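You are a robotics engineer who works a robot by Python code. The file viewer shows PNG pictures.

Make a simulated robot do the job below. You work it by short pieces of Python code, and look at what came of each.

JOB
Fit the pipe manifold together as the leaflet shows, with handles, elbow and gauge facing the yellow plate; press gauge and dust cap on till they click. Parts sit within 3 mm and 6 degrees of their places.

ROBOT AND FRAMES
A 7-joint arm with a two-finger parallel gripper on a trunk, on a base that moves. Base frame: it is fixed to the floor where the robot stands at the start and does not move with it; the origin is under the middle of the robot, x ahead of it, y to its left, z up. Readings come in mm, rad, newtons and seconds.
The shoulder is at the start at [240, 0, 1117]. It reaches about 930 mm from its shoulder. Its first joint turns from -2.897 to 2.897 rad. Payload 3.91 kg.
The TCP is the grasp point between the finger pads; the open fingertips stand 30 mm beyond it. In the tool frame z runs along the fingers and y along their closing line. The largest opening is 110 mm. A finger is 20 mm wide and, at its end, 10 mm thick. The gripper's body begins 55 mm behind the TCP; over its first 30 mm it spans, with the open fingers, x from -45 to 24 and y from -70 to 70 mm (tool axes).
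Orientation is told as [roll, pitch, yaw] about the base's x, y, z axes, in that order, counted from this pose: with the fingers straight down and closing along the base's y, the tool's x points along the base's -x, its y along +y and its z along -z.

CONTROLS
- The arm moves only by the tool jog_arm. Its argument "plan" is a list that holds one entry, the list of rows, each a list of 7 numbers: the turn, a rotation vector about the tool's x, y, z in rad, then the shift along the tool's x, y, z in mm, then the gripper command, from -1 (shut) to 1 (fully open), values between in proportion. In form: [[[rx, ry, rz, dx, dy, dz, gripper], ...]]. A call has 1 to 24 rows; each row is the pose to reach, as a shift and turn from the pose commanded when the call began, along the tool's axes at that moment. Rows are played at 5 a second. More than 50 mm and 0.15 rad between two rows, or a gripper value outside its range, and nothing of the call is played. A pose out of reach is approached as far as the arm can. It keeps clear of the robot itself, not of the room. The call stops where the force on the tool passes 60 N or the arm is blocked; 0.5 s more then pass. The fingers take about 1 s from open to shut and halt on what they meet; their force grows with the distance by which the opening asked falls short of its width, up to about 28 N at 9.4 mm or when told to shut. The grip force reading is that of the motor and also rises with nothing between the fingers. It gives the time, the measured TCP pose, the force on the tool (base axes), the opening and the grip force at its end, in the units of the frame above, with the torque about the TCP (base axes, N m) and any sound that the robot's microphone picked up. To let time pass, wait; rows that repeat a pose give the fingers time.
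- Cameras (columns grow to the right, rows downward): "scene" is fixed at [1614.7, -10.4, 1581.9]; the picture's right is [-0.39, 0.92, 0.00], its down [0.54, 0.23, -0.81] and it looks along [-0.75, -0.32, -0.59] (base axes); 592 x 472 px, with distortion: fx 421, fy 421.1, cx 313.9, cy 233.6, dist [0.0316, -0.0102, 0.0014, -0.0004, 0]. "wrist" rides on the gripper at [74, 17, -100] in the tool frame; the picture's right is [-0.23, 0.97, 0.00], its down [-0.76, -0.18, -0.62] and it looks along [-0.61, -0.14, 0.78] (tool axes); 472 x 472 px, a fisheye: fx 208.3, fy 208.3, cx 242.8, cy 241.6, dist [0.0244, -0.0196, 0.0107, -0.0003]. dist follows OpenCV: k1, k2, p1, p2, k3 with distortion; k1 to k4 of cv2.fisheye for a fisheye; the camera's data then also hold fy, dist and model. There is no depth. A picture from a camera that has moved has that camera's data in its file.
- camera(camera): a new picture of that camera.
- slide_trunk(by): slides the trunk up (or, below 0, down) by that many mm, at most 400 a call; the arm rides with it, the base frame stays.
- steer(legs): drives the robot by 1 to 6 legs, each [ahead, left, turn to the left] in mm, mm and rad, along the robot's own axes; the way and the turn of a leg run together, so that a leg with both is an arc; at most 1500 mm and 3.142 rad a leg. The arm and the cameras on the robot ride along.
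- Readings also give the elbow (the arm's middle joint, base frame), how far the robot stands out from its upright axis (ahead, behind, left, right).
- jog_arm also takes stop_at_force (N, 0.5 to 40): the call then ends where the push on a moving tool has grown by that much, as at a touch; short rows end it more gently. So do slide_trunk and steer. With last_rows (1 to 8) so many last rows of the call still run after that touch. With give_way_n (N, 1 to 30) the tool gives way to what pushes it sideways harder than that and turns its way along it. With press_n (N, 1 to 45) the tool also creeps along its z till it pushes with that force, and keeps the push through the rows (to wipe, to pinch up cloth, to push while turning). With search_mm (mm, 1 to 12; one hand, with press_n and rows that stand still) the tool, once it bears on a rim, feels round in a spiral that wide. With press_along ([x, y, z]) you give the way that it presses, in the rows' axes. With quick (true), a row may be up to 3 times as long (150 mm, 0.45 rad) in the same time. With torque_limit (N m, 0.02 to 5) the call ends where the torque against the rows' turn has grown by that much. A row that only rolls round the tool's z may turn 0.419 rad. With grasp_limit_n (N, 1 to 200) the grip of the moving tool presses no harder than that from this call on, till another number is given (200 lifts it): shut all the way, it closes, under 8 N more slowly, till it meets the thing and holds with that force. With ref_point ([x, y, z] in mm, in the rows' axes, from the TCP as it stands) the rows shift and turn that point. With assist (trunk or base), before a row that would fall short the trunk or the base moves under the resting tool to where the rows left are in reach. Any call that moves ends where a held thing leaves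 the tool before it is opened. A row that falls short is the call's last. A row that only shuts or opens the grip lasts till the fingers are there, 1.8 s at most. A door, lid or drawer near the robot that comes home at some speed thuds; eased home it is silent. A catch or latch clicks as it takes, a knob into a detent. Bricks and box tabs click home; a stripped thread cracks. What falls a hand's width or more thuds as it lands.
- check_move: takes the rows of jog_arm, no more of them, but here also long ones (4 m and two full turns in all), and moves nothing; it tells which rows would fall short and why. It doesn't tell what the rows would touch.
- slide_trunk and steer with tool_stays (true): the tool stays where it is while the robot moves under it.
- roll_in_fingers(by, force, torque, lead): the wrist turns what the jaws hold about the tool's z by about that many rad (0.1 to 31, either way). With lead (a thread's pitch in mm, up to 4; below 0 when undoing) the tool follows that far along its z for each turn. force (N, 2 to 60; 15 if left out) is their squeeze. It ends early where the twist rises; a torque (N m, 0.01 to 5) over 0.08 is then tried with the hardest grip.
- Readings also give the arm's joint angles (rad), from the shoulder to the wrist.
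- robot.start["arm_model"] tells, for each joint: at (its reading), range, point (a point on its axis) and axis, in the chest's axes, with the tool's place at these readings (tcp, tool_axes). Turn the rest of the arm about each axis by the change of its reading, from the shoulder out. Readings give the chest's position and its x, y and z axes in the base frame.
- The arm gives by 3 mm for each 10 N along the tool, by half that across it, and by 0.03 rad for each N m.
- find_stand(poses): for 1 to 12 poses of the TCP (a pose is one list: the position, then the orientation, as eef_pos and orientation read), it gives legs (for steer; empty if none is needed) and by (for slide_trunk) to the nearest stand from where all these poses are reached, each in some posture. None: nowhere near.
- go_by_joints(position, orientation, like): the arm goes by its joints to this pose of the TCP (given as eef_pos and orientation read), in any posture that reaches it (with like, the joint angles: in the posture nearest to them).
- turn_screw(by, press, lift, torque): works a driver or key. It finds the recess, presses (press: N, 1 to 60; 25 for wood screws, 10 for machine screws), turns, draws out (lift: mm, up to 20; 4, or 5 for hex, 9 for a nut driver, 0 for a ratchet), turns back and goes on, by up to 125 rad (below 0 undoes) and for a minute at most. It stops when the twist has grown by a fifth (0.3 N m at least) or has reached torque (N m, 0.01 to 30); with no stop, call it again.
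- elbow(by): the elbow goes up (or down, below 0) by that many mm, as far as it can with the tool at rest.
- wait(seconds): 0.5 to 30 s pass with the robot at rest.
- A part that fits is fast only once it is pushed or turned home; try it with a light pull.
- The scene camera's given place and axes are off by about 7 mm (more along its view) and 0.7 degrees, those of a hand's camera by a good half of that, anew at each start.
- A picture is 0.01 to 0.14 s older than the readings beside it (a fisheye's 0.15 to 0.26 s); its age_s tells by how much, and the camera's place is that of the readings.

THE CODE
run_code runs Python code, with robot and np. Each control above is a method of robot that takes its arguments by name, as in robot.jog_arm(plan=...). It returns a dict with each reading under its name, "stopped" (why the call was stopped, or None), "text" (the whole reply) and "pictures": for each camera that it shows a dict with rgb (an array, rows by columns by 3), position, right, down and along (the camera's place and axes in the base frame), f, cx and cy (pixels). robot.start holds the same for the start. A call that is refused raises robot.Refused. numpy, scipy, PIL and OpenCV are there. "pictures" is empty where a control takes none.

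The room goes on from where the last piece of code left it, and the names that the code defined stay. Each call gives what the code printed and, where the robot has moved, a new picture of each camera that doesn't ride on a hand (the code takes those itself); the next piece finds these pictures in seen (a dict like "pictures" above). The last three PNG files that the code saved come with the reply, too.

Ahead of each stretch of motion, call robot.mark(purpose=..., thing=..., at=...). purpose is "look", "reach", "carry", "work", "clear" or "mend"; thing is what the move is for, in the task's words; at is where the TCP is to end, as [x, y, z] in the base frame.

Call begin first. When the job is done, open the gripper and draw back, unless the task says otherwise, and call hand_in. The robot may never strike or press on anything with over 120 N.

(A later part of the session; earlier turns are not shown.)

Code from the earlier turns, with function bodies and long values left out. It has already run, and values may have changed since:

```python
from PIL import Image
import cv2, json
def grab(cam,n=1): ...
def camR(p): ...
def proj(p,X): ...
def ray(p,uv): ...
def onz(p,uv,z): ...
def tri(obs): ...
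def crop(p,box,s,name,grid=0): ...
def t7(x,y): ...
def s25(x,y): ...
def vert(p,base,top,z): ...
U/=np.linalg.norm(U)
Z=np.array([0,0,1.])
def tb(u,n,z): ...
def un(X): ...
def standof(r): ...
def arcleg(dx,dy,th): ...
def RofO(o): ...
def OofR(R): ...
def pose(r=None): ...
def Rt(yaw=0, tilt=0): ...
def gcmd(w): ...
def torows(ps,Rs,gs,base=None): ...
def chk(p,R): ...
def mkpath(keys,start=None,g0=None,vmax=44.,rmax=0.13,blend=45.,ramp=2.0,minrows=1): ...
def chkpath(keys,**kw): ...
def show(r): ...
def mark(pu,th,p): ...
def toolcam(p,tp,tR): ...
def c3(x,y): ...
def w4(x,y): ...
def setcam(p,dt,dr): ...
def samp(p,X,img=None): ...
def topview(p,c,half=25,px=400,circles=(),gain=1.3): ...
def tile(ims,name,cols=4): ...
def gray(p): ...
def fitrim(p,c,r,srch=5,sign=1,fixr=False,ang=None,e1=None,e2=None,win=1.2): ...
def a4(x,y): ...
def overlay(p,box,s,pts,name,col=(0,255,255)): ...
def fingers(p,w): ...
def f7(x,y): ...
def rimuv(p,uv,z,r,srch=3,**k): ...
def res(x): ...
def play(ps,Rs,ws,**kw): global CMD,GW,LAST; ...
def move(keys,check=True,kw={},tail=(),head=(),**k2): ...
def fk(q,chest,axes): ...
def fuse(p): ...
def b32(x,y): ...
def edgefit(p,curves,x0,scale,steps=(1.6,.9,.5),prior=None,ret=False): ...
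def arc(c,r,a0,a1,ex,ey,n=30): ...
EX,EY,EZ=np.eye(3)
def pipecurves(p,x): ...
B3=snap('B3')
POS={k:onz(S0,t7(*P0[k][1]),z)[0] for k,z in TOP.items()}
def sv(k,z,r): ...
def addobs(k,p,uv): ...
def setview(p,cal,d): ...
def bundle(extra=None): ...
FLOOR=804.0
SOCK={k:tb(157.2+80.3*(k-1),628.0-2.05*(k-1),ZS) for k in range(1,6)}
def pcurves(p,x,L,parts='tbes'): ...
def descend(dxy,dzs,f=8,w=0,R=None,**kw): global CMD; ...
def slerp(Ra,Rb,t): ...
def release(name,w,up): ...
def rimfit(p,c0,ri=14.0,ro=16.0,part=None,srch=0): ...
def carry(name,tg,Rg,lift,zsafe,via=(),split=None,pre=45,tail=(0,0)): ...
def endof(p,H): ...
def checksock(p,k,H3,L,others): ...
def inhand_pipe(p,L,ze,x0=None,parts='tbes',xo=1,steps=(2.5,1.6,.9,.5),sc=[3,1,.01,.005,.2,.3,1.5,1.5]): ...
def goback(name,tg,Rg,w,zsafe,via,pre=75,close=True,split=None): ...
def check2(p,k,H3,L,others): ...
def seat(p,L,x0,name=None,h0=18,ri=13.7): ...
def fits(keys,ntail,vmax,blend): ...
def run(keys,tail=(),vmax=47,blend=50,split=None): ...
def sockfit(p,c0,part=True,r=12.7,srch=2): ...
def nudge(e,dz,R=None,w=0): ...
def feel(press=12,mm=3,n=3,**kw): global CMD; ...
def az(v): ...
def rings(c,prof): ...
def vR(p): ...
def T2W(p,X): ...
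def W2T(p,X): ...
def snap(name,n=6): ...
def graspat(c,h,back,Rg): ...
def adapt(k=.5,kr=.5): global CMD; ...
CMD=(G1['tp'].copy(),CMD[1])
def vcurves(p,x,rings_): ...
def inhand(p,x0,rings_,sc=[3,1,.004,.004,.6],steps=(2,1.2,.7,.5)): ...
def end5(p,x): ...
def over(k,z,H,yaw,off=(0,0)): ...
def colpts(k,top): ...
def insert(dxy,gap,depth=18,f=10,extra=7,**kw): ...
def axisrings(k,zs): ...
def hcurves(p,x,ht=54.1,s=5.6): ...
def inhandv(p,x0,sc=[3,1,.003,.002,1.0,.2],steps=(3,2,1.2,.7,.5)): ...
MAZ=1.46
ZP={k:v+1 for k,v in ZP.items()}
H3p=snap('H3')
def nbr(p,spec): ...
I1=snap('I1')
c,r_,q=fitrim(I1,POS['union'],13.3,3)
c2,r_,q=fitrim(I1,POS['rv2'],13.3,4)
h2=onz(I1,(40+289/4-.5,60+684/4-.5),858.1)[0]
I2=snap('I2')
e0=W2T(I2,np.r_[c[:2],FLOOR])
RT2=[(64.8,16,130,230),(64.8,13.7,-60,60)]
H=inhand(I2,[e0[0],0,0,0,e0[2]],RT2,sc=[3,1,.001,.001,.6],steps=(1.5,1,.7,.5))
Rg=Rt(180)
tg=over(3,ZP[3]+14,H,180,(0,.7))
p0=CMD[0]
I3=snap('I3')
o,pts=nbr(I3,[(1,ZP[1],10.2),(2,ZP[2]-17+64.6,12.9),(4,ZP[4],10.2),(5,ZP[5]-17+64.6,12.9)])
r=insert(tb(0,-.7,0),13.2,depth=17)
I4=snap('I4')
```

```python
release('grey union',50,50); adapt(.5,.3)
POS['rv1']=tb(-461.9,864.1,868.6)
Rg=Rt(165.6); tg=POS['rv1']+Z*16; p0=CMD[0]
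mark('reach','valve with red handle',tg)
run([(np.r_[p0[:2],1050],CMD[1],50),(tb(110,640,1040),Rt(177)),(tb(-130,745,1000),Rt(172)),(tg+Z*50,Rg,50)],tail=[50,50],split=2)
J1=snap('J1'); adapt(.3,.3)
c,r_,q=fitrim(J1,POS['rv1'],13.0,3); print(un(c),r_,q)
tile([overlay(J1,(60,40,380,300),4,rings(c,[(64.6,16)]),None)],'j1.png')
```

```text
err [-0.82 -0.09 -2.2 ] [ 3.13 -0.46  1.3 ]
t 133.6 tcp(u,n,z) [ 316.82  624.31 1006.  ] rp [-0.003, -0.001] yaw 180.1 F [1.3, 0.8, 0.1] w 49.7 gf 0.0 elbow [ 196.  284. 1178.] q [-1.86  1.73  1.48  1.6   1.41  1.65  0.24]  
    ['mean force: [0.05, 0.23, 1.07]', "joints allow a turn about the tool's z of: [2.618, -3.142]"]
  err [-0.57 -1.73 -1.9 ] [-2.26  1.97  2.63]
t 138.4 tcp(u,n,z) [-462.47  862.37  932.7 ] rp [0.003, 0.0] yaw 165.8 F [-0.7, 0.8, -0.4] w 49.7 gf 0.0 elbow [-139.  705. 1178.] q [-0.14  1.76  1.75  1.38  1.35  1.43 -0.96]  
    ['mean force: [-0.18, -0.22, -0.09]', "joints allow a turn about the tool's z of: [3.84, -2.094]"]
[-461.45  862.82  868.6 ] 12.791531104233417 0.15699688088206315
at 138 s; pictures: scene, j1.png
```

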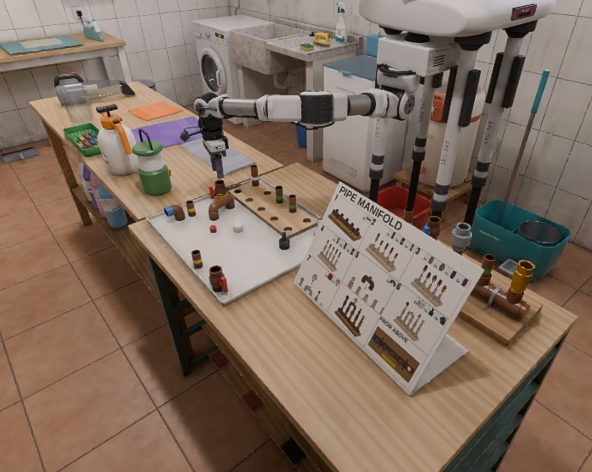

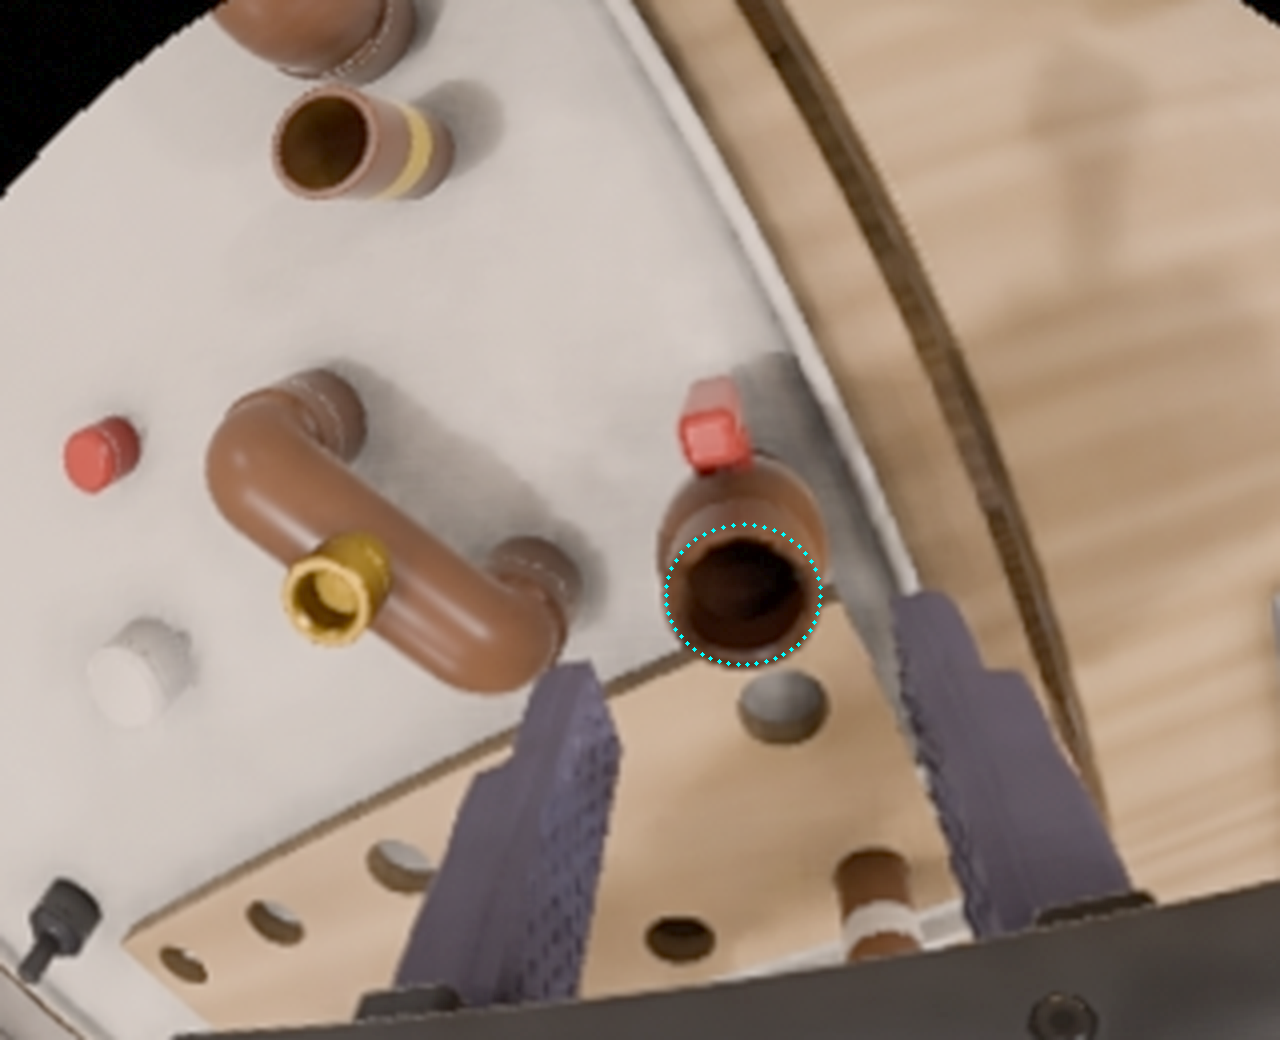

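```python
tg=(c+POS['rv1'])/2+Z*15.5+.4*(CMD[0]-J1['tp'])
move([(tg,Rg,50)],vmax=22,tail=[50,0])
J2=snap('J2'); adapt(.3,.3)
e0=W2T(J2,np.r_[c[:2],FLOOR]); print(e0)
H=inhandv(J2,[e0[0],0,0,0,e0[2],0],sc=[3,1,.0005,.0005,.6,.2],steps=(2,1.2,.7,.5))
tile([overlay(J2,(190,130,300,270),7,np.concatenate(hcurves(J2,H)),None),overlay(J2,(190,130,300,270),7,[],None)],'j2.png')
```

```text
err [ 1.09 -0.05  0.1 ] [-2.07 -0.84 -4.37]
t 140.4 tcp(u,n,z) [-460.45  863.7   884.9 ] rp [0.001, 0.002] yaw 165.3 F [0.5, -0.6, -0.4] w 31.8 gf 28.4 elbow [-141.  710. 1157.] q [-0.14  1.7   1.8   1.39  1.4   1.37 -0.97]  
    ['mean force: [0.15, -0.05, -0.27]', "joints allow a turn about the tool's z of: [3.84, -2.094]"]
[-0.96  1.05 80.98]
in hand [0.525, 0.036, 0.0, -0.0, 77.947, 0.014] handle deg 0.8 0.27
at 140 s; pictures: scene, j2.png
```

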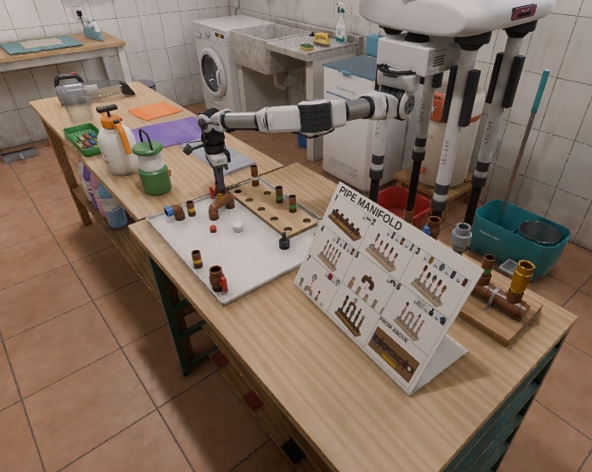

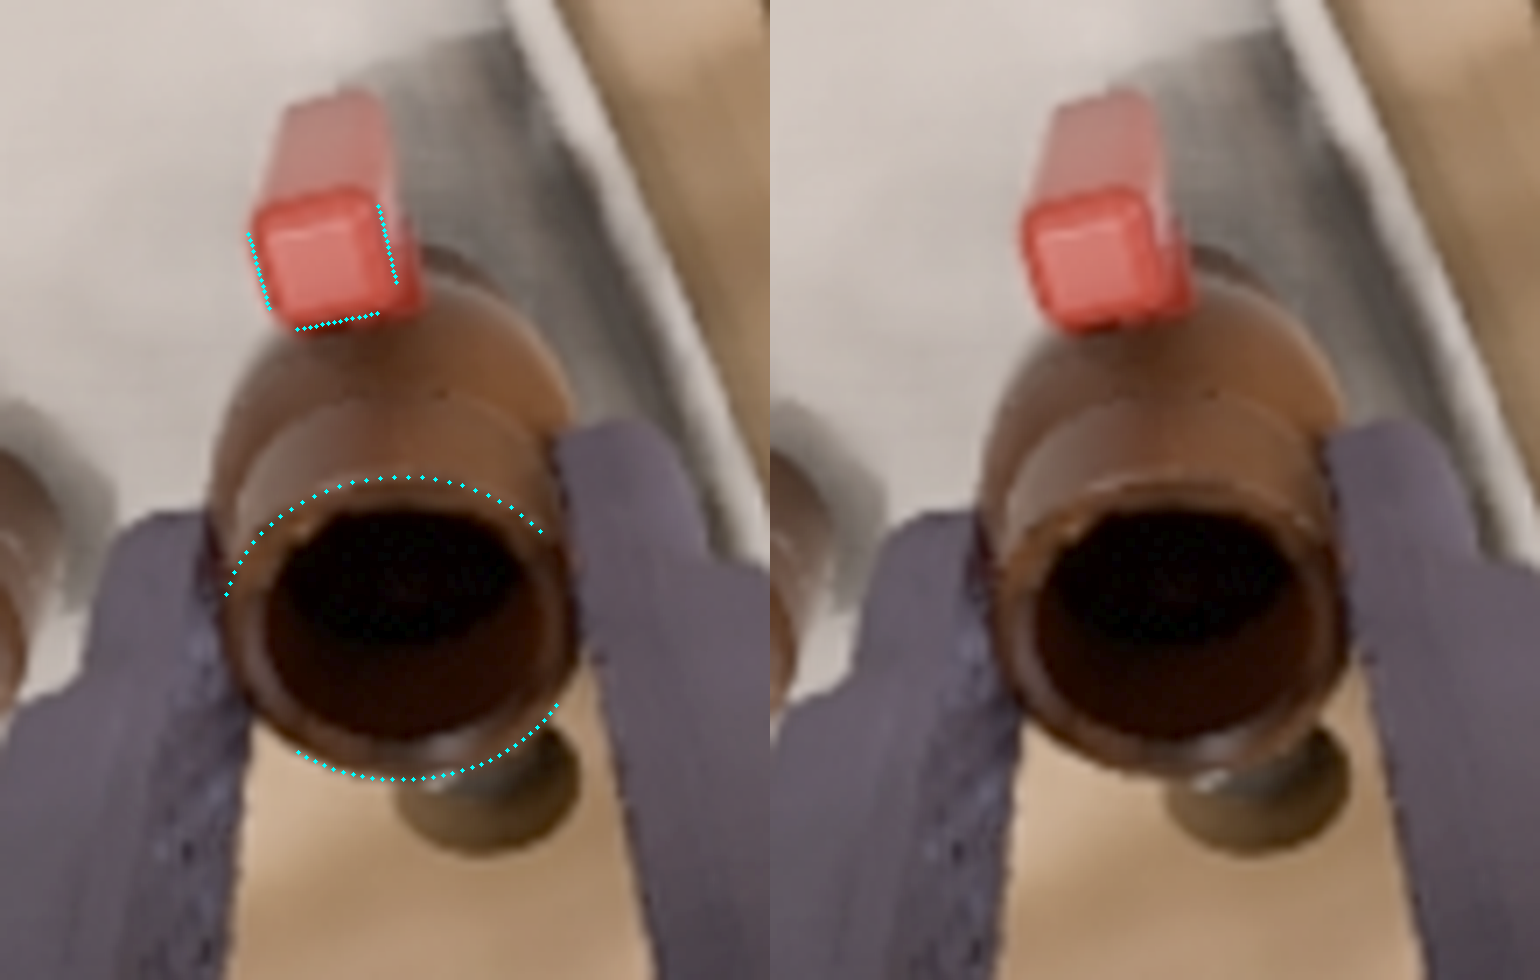

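```python
H=np.array([-.3,0,0,0,79.3,.014])
yw=180+MAZ+np.degrees(H[5]); Rg=Rt(yw); tg=over(4,ZP[4]+14,H,yw,(0,.3))
mark('carry','valve with red handle',tg-Z*31); p0=CMD[0]
run([(p0+Z*125,CMD[1]),(tb(-130,740,1060),Rt(172)),(tb(120,640,1095),Rt(179)),(np.r_[(tg-U*8)[:2],1095],Rg),(tg,Rg)],tail=[0,0],split=3)
J3=snap('J3')
ZV={k:v-17+64.6 for k,v in ZP.items()}
o,pts=nbr(J3,[(2,ZV[2],12.9),(3,ZV[3],12.9),(5,ZV[5],12.9)])
print('end',un(end5(J3,H)-np.r_[SOCK[4][:2],ZP[4]]))
tile([overlay(J3,(80,110,420,290),5,np.concatenate([pts,colpts(4,ZP[4])]+hcurves(J3,H)),None)],'j3.png')
```

```text
err [0.54 0.3  3.3 ] [-0.67 -6.29  1.83]
t 145.8 tcp(u,n,z) [ 390.65  622.75 1098.3 ] rp [-0.002, 0.006] yaw 182.4 F [0.5, -0.2, -0.7] w 31.8 gf 27.8 elbow [ 194.  330. 1216.] q [-1.74  1.83  1.43  1.2   1.37  1.79  0.45]  
    ["joints allow a turn about the tool's z of: [2.443, -2.793]"]
  err [ 0.14 -0.41  0.8 ] [-0.67 -6.29  1.83]
t 146.8 tcp(u,n,z) [ 398.25  622.04 1038.1 ] rp [-0.002, 0.006] yaw 182.4 F [0.4, 0.5, -0.8] w 31.8 gf 27.9 elbow [ 203.  323. 1185.] q [-1.76  1.75  1.48  1.24  1.42  1.71  0.44]  
    ['mean force: [0.18, 0.37, -0.87]', "joints allow a turn about the tool's z of: [2.443, -3.491]"]
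col 2 [ 0.41 -0.69] 12.53 0.09
col 3 [ 0.23 -0.  ] 12.61 0.08
col 5 [ 0.17 -1.01] 13.72 0.16
end [ 0.18 -0.59 15.03]
at 147 s; pictures: scene, j3.png
```

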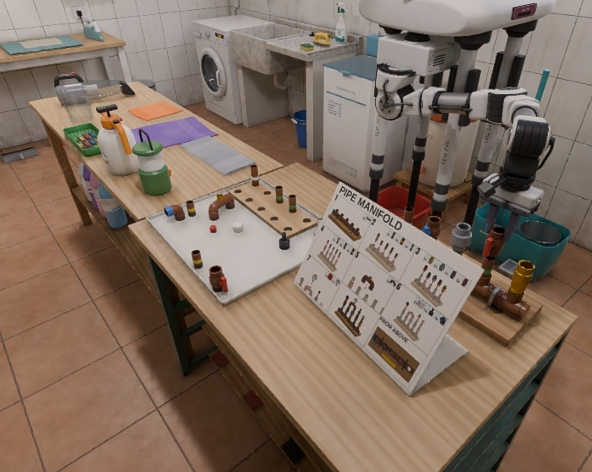

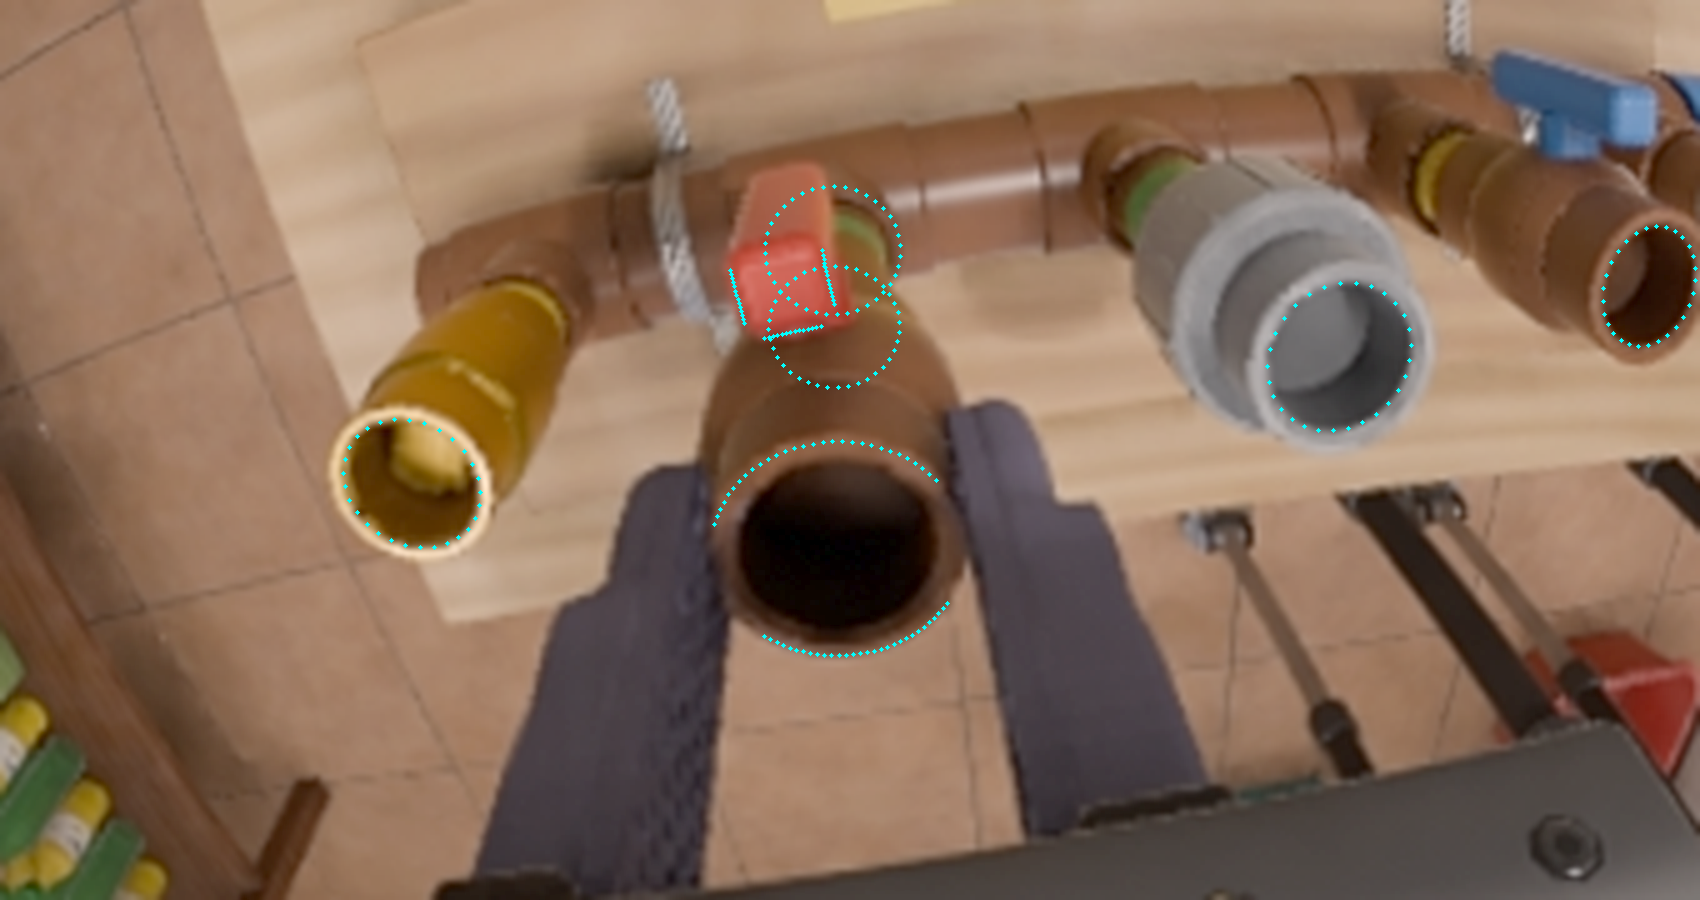

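```python
r=insert(tb(0,0,0),15,depth=17)
print('depth',ZP[4]-(r['eef_pos'][2]-H[4]),r['wrist_torque'])
J4=snap('J4')
tile([overlay(p,(200,135,290,260),6,np.concatenate(hcurves(p,H)),None) for p in (J2,J3,J4)],'j4.png')
```

```text
t 150.0 tcp(u,n,z) [ 398.39  622.53 1006.2 ] rp [-0.004, 0.006] yaw 182.4 F [-0.2, 0.1, 2.5] w 31.8 gf 27.2 elbow [ 204.  319. 1170.] q [-1.77  1.71  1.51  1.28  1.45  1.66  0.43] STOP stopped in row 13: the force on the tool changed by as much as was asked; the commanded pose now lies on the row's line, as far along as the tool got
    ["joints allow a turn about the tool's z of: [2.443, -3.491]", "stopped in row 13: the force on the tool changed by as much as was asked; the commanded pose now lies on the row's line, as far along as the tool got"]
depth 17.09999999999991 [0.0, 0.0, -0.01]
at 150 s; pictures: scene, j4.png
```

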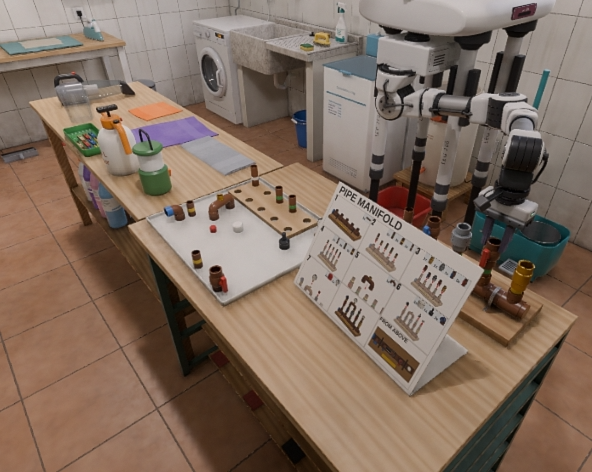

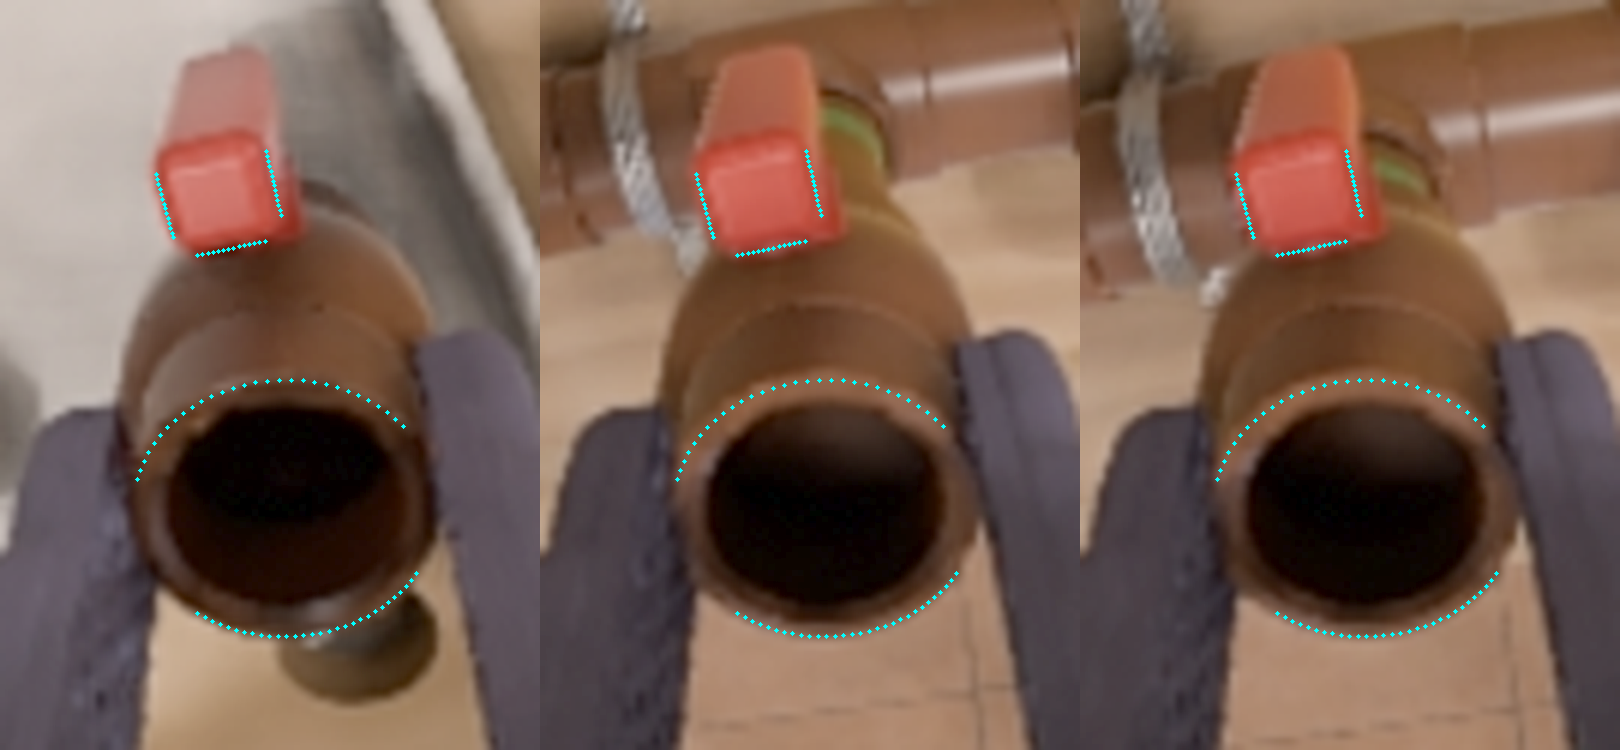

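```python
release('valve with red handle',50,50); adapt(.5,.3)
POS['rv2']=tb(-69.3,1103.6,868.6)
Rg=Rt(229,-22); tg=graspat(POS['rv2'],64.6-7,23,Rg); p0=CMD[0]
mark('reach','second valve with red handle',tg)
keys=[(np.r_[p0[:2],1052],CMD[1],48),(tb(110,640,1050),Rt(185)),(tb(-115,765,1015),Rt(200,-8)),(tg+Z*45,Rg,48)]
print(robot.check_move(plan=[torows(*[a[::2] for a in mkpath(keys+[(tg,Rg)],start=CMD)[:2]],[1]*24,CMD)])['text'])
run(keys,tail=[48,48],split=2)
TILT=-22
K1=snap('K1'); adapt(.3,.3)
c,r_,q=fitrim(K1,POS['rv2'],13.0,3); print(un(c),r_,q)
tile([overlay(K1,(0,0,472,310),3.3,rings(c,[(64.6,16)]),None)],'k1.png')
```

```text
err [-0.09 -1.08 -0.7 ] [ 1.15 -7.12  1.83]
t 150.6 tcp(u,n,z) [ 398.03  621.37 1005.5 ] rp [-0.004, 0.006] yaw 182.4 F [-0.2, -0.1, 1.0] w 50.0 gf 0.1 elbow [ 204.  319. 1170.] q [-1.77  1.71  1.51  1.28  1.45  1.66  0.43]  
    ['mean force: [0.1, 0.27, 1.33]', "joints allow a turn about the tool's z of: [2.443, -3.491]"]
every row is in reach
  err [ 0.99 -2.35  0.97] [ 0.12  2.18 -4.35]
t 155.2 tcp(u,n,z) [ -74.82 1095.6   928.9 ] rp [-0.001, 0.382] yaw 228.7 F [-0.2, 0.1, -0.7] w 48.2 gf 0.0 elbow [ -48.  693. 1148.] q [-0.4   1.68  1.84  0.75  1.66  1.33 -1.25]  
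    ['mean force: [0.63, -0.31, 0.05]', "joints allow a turn about the tool's z of: [4.189, -1.745]"]
[ -66.27 1104.25  868.6 ] 14.144739933684773 0.10454808570730695
at 155 s; pictures: scene, k1.png
```

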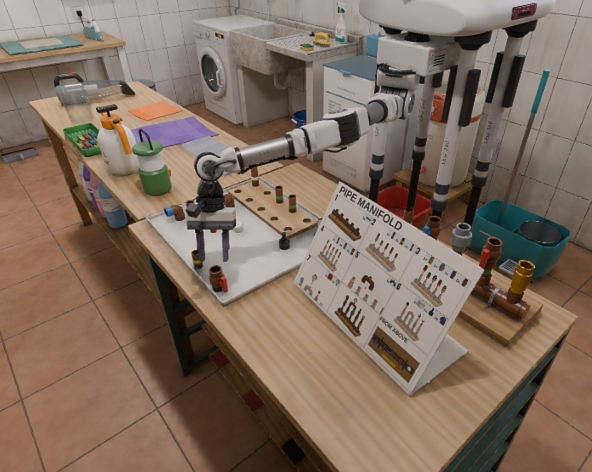

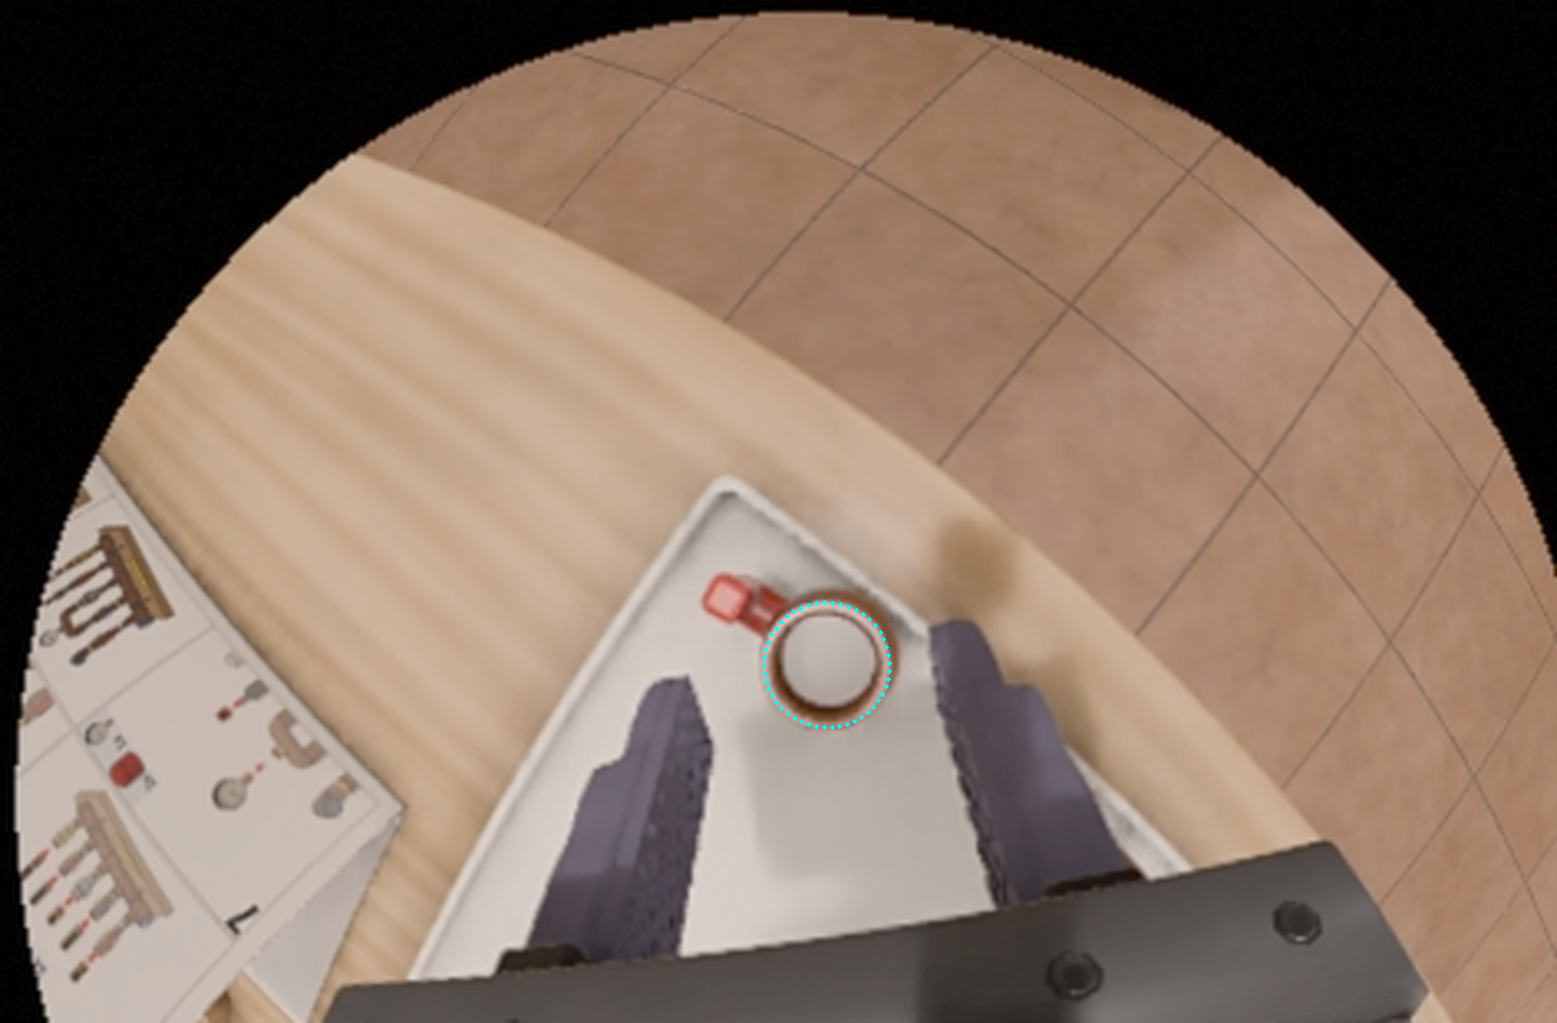

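```python
K1b=grab('wrist',24); K1['rgb']=K1b['rgb']; K1.pop('g',None)
bl,br,tl=tb(41,934,798),tb(460,958,798),tb(53,791,1066)
a=np.linspace(0,.62,1300)[None,:,None]; b=np.linspace(.62,0,1000)[:,None,None]
X=bl+a*(br-bl)+b*(tl-bl)
im=samp(K1,X); im=im+.8*(im-cv2.GaussianBlur(im,(0,0),7))
Image.fromarray(np.clip(im*1.15,0,255).astype(np.uint8)).save('leaf2.png')
c1,r1,q=rimfit(K1,c,ro=16,part=(90,270)); print(un(c1),r1,q)
h2=onz(K1,(726/3.3-.5,597/3.3-.5),858.1)[0]; print(un(h2),az(h2-c),np.linalg.norm((h2-c)[:2]))
tile([topview(K1,c,45,700,[(c,16),(c,12.7)])],'k1t.png')
```

```text
[ -65.93 1105.25  868.6 ] 15.123189755937887 0.22456276458907456
[ -33.68 1101.74  858.1 ] 94.40907654555463 32.68659312438512
at 155 s; pictures: leaf2.png, k1t.png
```

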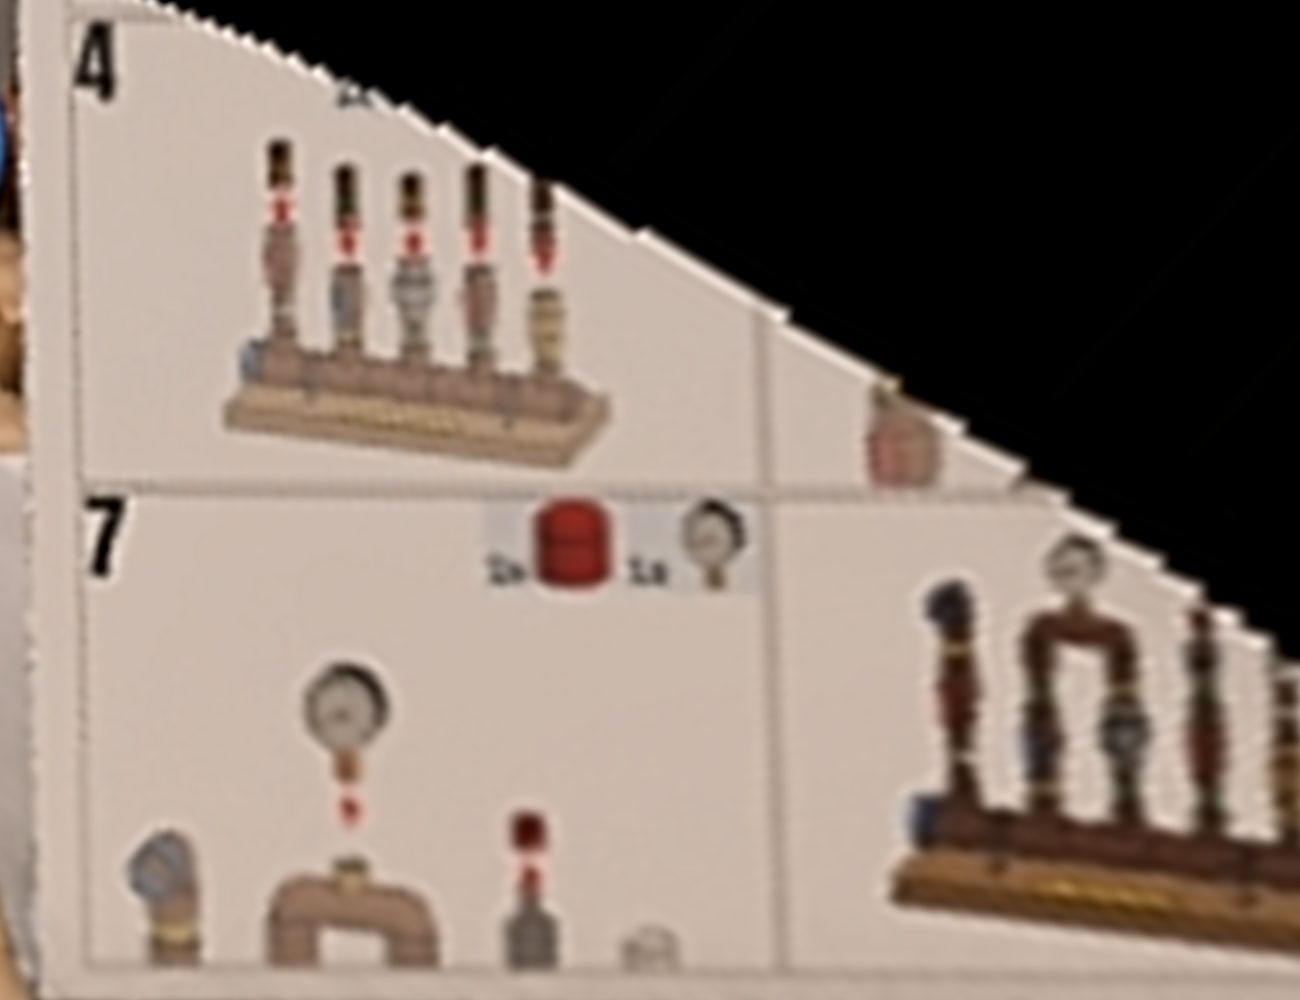

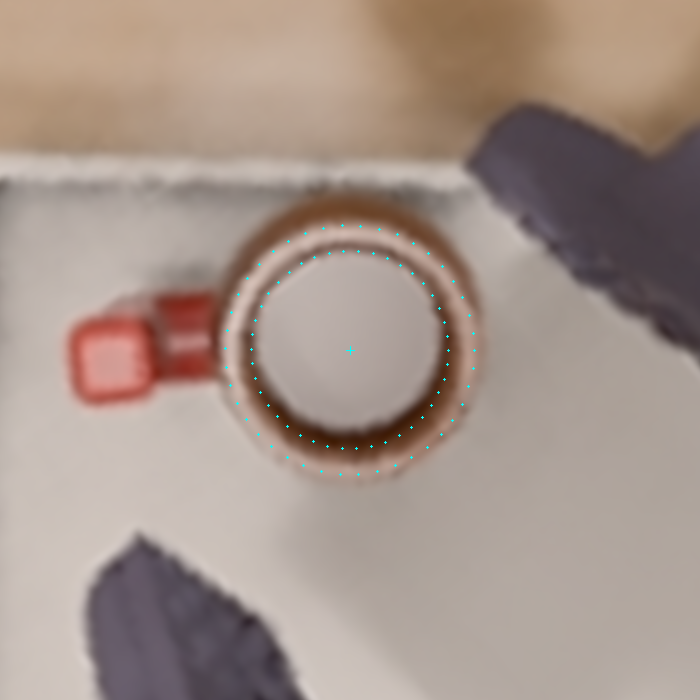

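```python
cc=.75*c+.25*POS['rv2']
tg=graspat(cc,64.6-7,23,Rg)+.5*(CMD[0]-K1['tp'])
move([(tg,Rg,48)],vmax=20,tail=[48,0])
K2=snap('K2'); adapt(.3,.3)
e0=W2T(K2,np.r_[c[:2],FLOOR]); print(e0)
def hcurves(p,x,ht=54.1,s=5.6):
    xo,yo,tx,ty,ze,a=x
    C=lambda h:np.array([xo-tx*h,yo-ty*h,ze-h]); d=np.array([np.cos(a),np.sin(a),0]); t=np.array([-np.sin(a),np.cos(a),0])
    cs=[arc(C(64.6),16,-30,60,EX,EY),arc(C(64.6),16,130,230,EX,EY)]
    hc=C(ht-1)+32*d
    for sg in (-1,1): cs.append(np.array([hc+sg*s*t+d*k for k in np.linspace(-3.5,3.5,14)]))
    for sg in (-1,1): cs.append(np.array([hc+sg*s*d+t*k for k in np.linspace(-3.5,3.5,14)]))
    return [T2W(p,c) for c in cs]
H=inhandv(K2,[e0[0],0,0,0,e0[2],np.radians(-45.4)],sc=[3,1,.0005,.0005,.6,.2],steps=(2,1.2,.7,.5))
tile([overlay(K2,(180,150,300,280),7,np.concatenate(hcurves(K2,H)),None),overlay(K2,(180,150,300,280),7,[],None)],'k2.png')
```

```text
err [-2.77  1.27  0.57] [ 0.29 -3.15  0.9 ]
t 157.4 tcp(u,n,z) [ -76.36 1100.52  883.4 ] rp [0.001, 0.387] yaw 229.1 F [-0.3, -0.6, 3.2] w 31.6 gf 28.2 elbow [ -59.  700. 1121.] q [-0.36  1.61  1.87  0.69  1.69  1.27 -1.25]  
    ['mean force: [-0.04, -0.16, 1.39]', "joints allow a turn about the tool's z of: [4.189, -1.745]"]
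[10.06 -4.   79.32]
in hand [9.494, -1.96, -0.0, 0.0, 79.803, -0.766] handle deg -43.9 0.36
at 157 s; pictures: scene, k2.png
```

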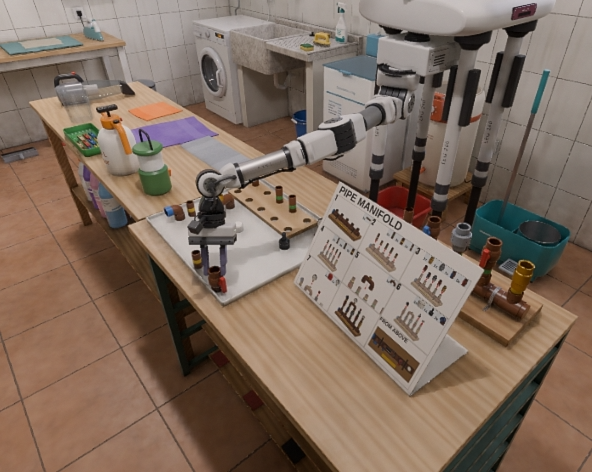

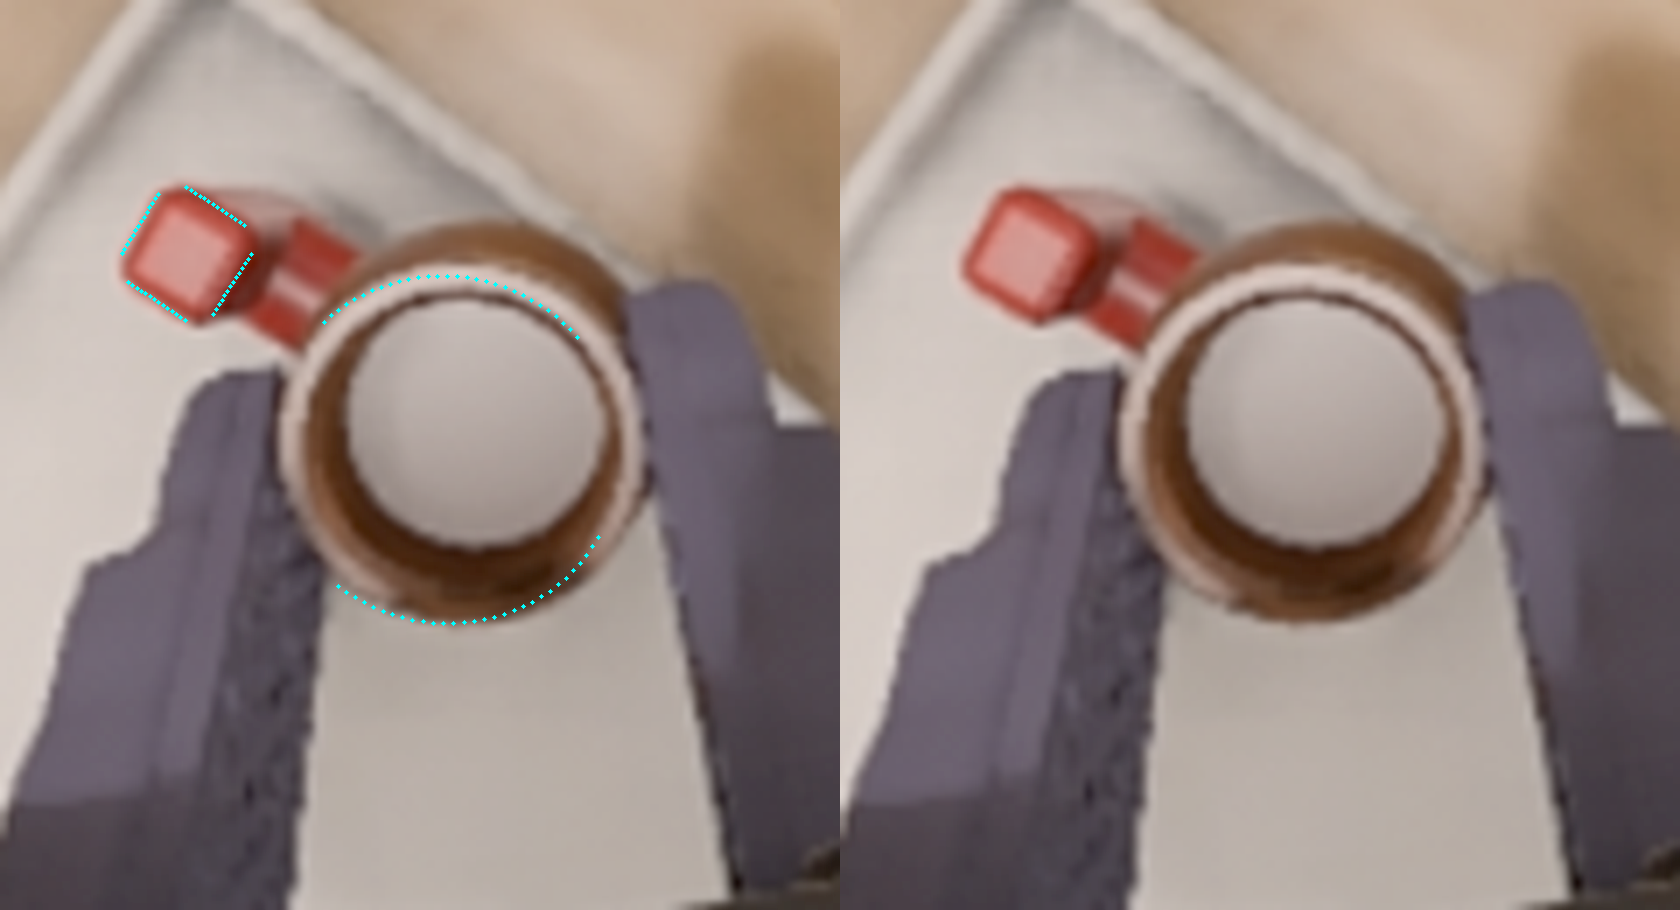

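```python
def hc2(p,x):
    xo,yo,tx,ty,ze,a=x
    C=lambda h:np.array([xo-tx*h,yo-ty*h,ze-h])
    return hcurves(p,x)+[T2W(p,arc(C(64.6-17),12.75,70,290,EX,EY,50))]
x,q=edgefit(K2,lambda x:hc2(K2,x),np.array([10,0,0,0,78.5,np.radians(-46)]),[3,.5,.02,.005,1.5,.2],steps=(1.2,.9,.7,.5,.5)); print(x.round(3).tolist(),np.degrees(x[5]),q)
H=x
tile([overlay(K2,(180,150,300,280),7,np.concatenate(hc2(K2,H)),None)],'k2b.png')
```

```text
[9.635, 0.033, -0.009, -0.003, 75.574, -0.802] -45.936269350265086 0.164804244626092
at 157 s; pictures: k2b.png
```

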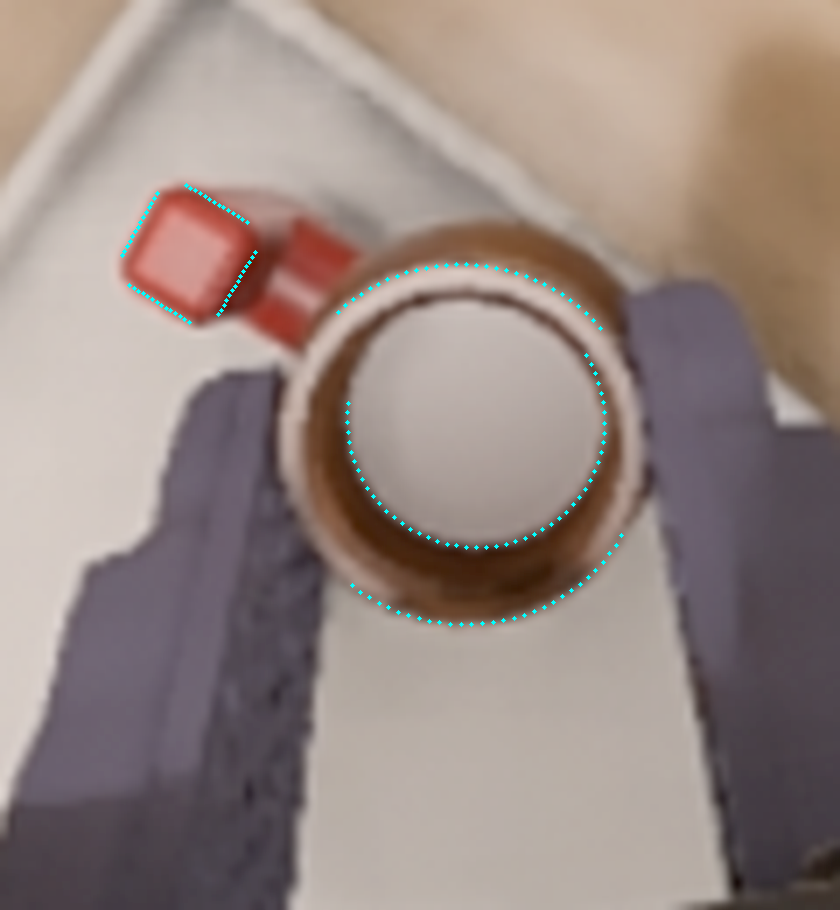

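```python
H=np.array([9.6,-.2,0,0,78.5,-.802])
yw=180+MAZ+np.degrees(H[5]); Rg=Rt(yw,TILT); tg=over(1,ZP[1]+14,H,yw,(-.2,-.3))
mark('carry','second valve with red handle',tg-Z*31); p0=CMD[0]
run([(p0+Z*90,CMD[1]),(tb(-115,780,1030),Rt(185,TILT)),(tb(20,675,1085),Rt(155,TILT)),(np.r_[(tg-U*10)[:2],1095],Rg),(tg,Rg)],tail=[0,0],split=3)
K3=snap('K3')
o,pts=nbr(K3,[(2,ZV[2],12.9),(3,ZV[3],12.9),(4,ZV[4],12.9)])
print('end',un(end5(K3,H)-np.r_[SOCK[1][:2],ZP[1]]))
tile([overlay(K3,(80,130,360,330),5.5,np.concatenate([pts,colpts(1,ZP[1])]+hc2(K3,x)),None)],'k3.png')
```

```text
err [1.71 1.29 3.  ] [ 2.22  2.71 -2.92]
t 161.7 tcp(u,n,z) [ 165.3  622.  1059.5] rp [0.002, 0.381] yaw 135.4 F [-0.3, 0.8, -1.0] w 31.5 gf 27.7 elbow [ 193.  237. 1101.] q [-1.99  1.48  1.16  2.    1.22  1.69  0.69]  
    ['mean force: [0.25, 0.03, -1.12]', "joints allow a turn about the tool's z of: [2.269, -1.047]"]
col 2 [-2.6  -3.09] 12.34 0.2
col 3 [-3.81  2.55] 13.18 0.04
col 4 [-3.11  3.46] 12.72 0.02
end [ 1.27  0.28 16.72]
at 162 s; pictures: scene, k3.png
```

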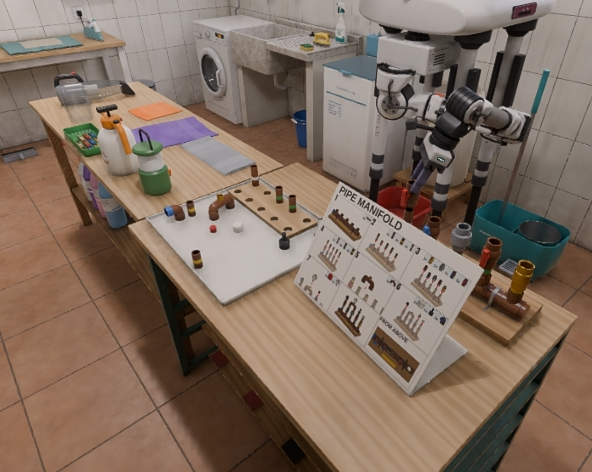

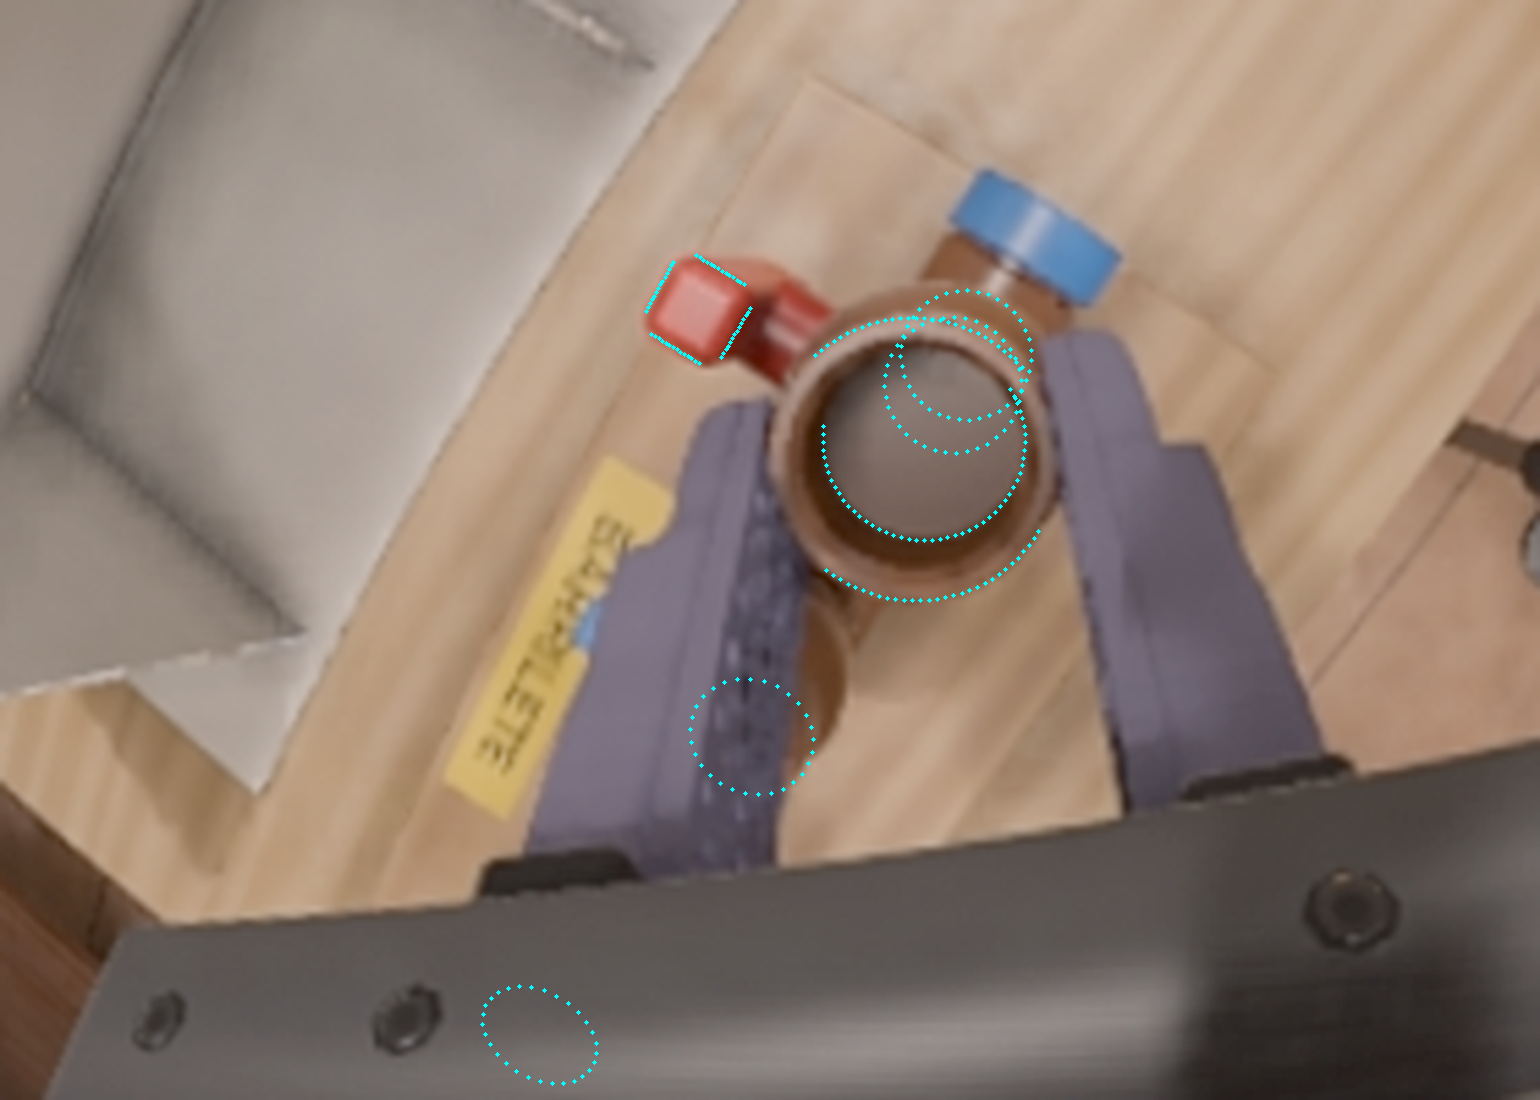

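```python
ims=[]
for p in (B3,H3p,K3):
    ims.append(topview(p,tb(130,629,856),40,520,[(tb(130,629,856),20)]))
for p in (B3,H3p,K3):
    ims.append(topview(p,tb(275,690,819),40,520,[(tb(275,690,819),20)]))
tile(ims,'k3b.png',3)
```

```text
at 162 s; pictures: k3b.png
```

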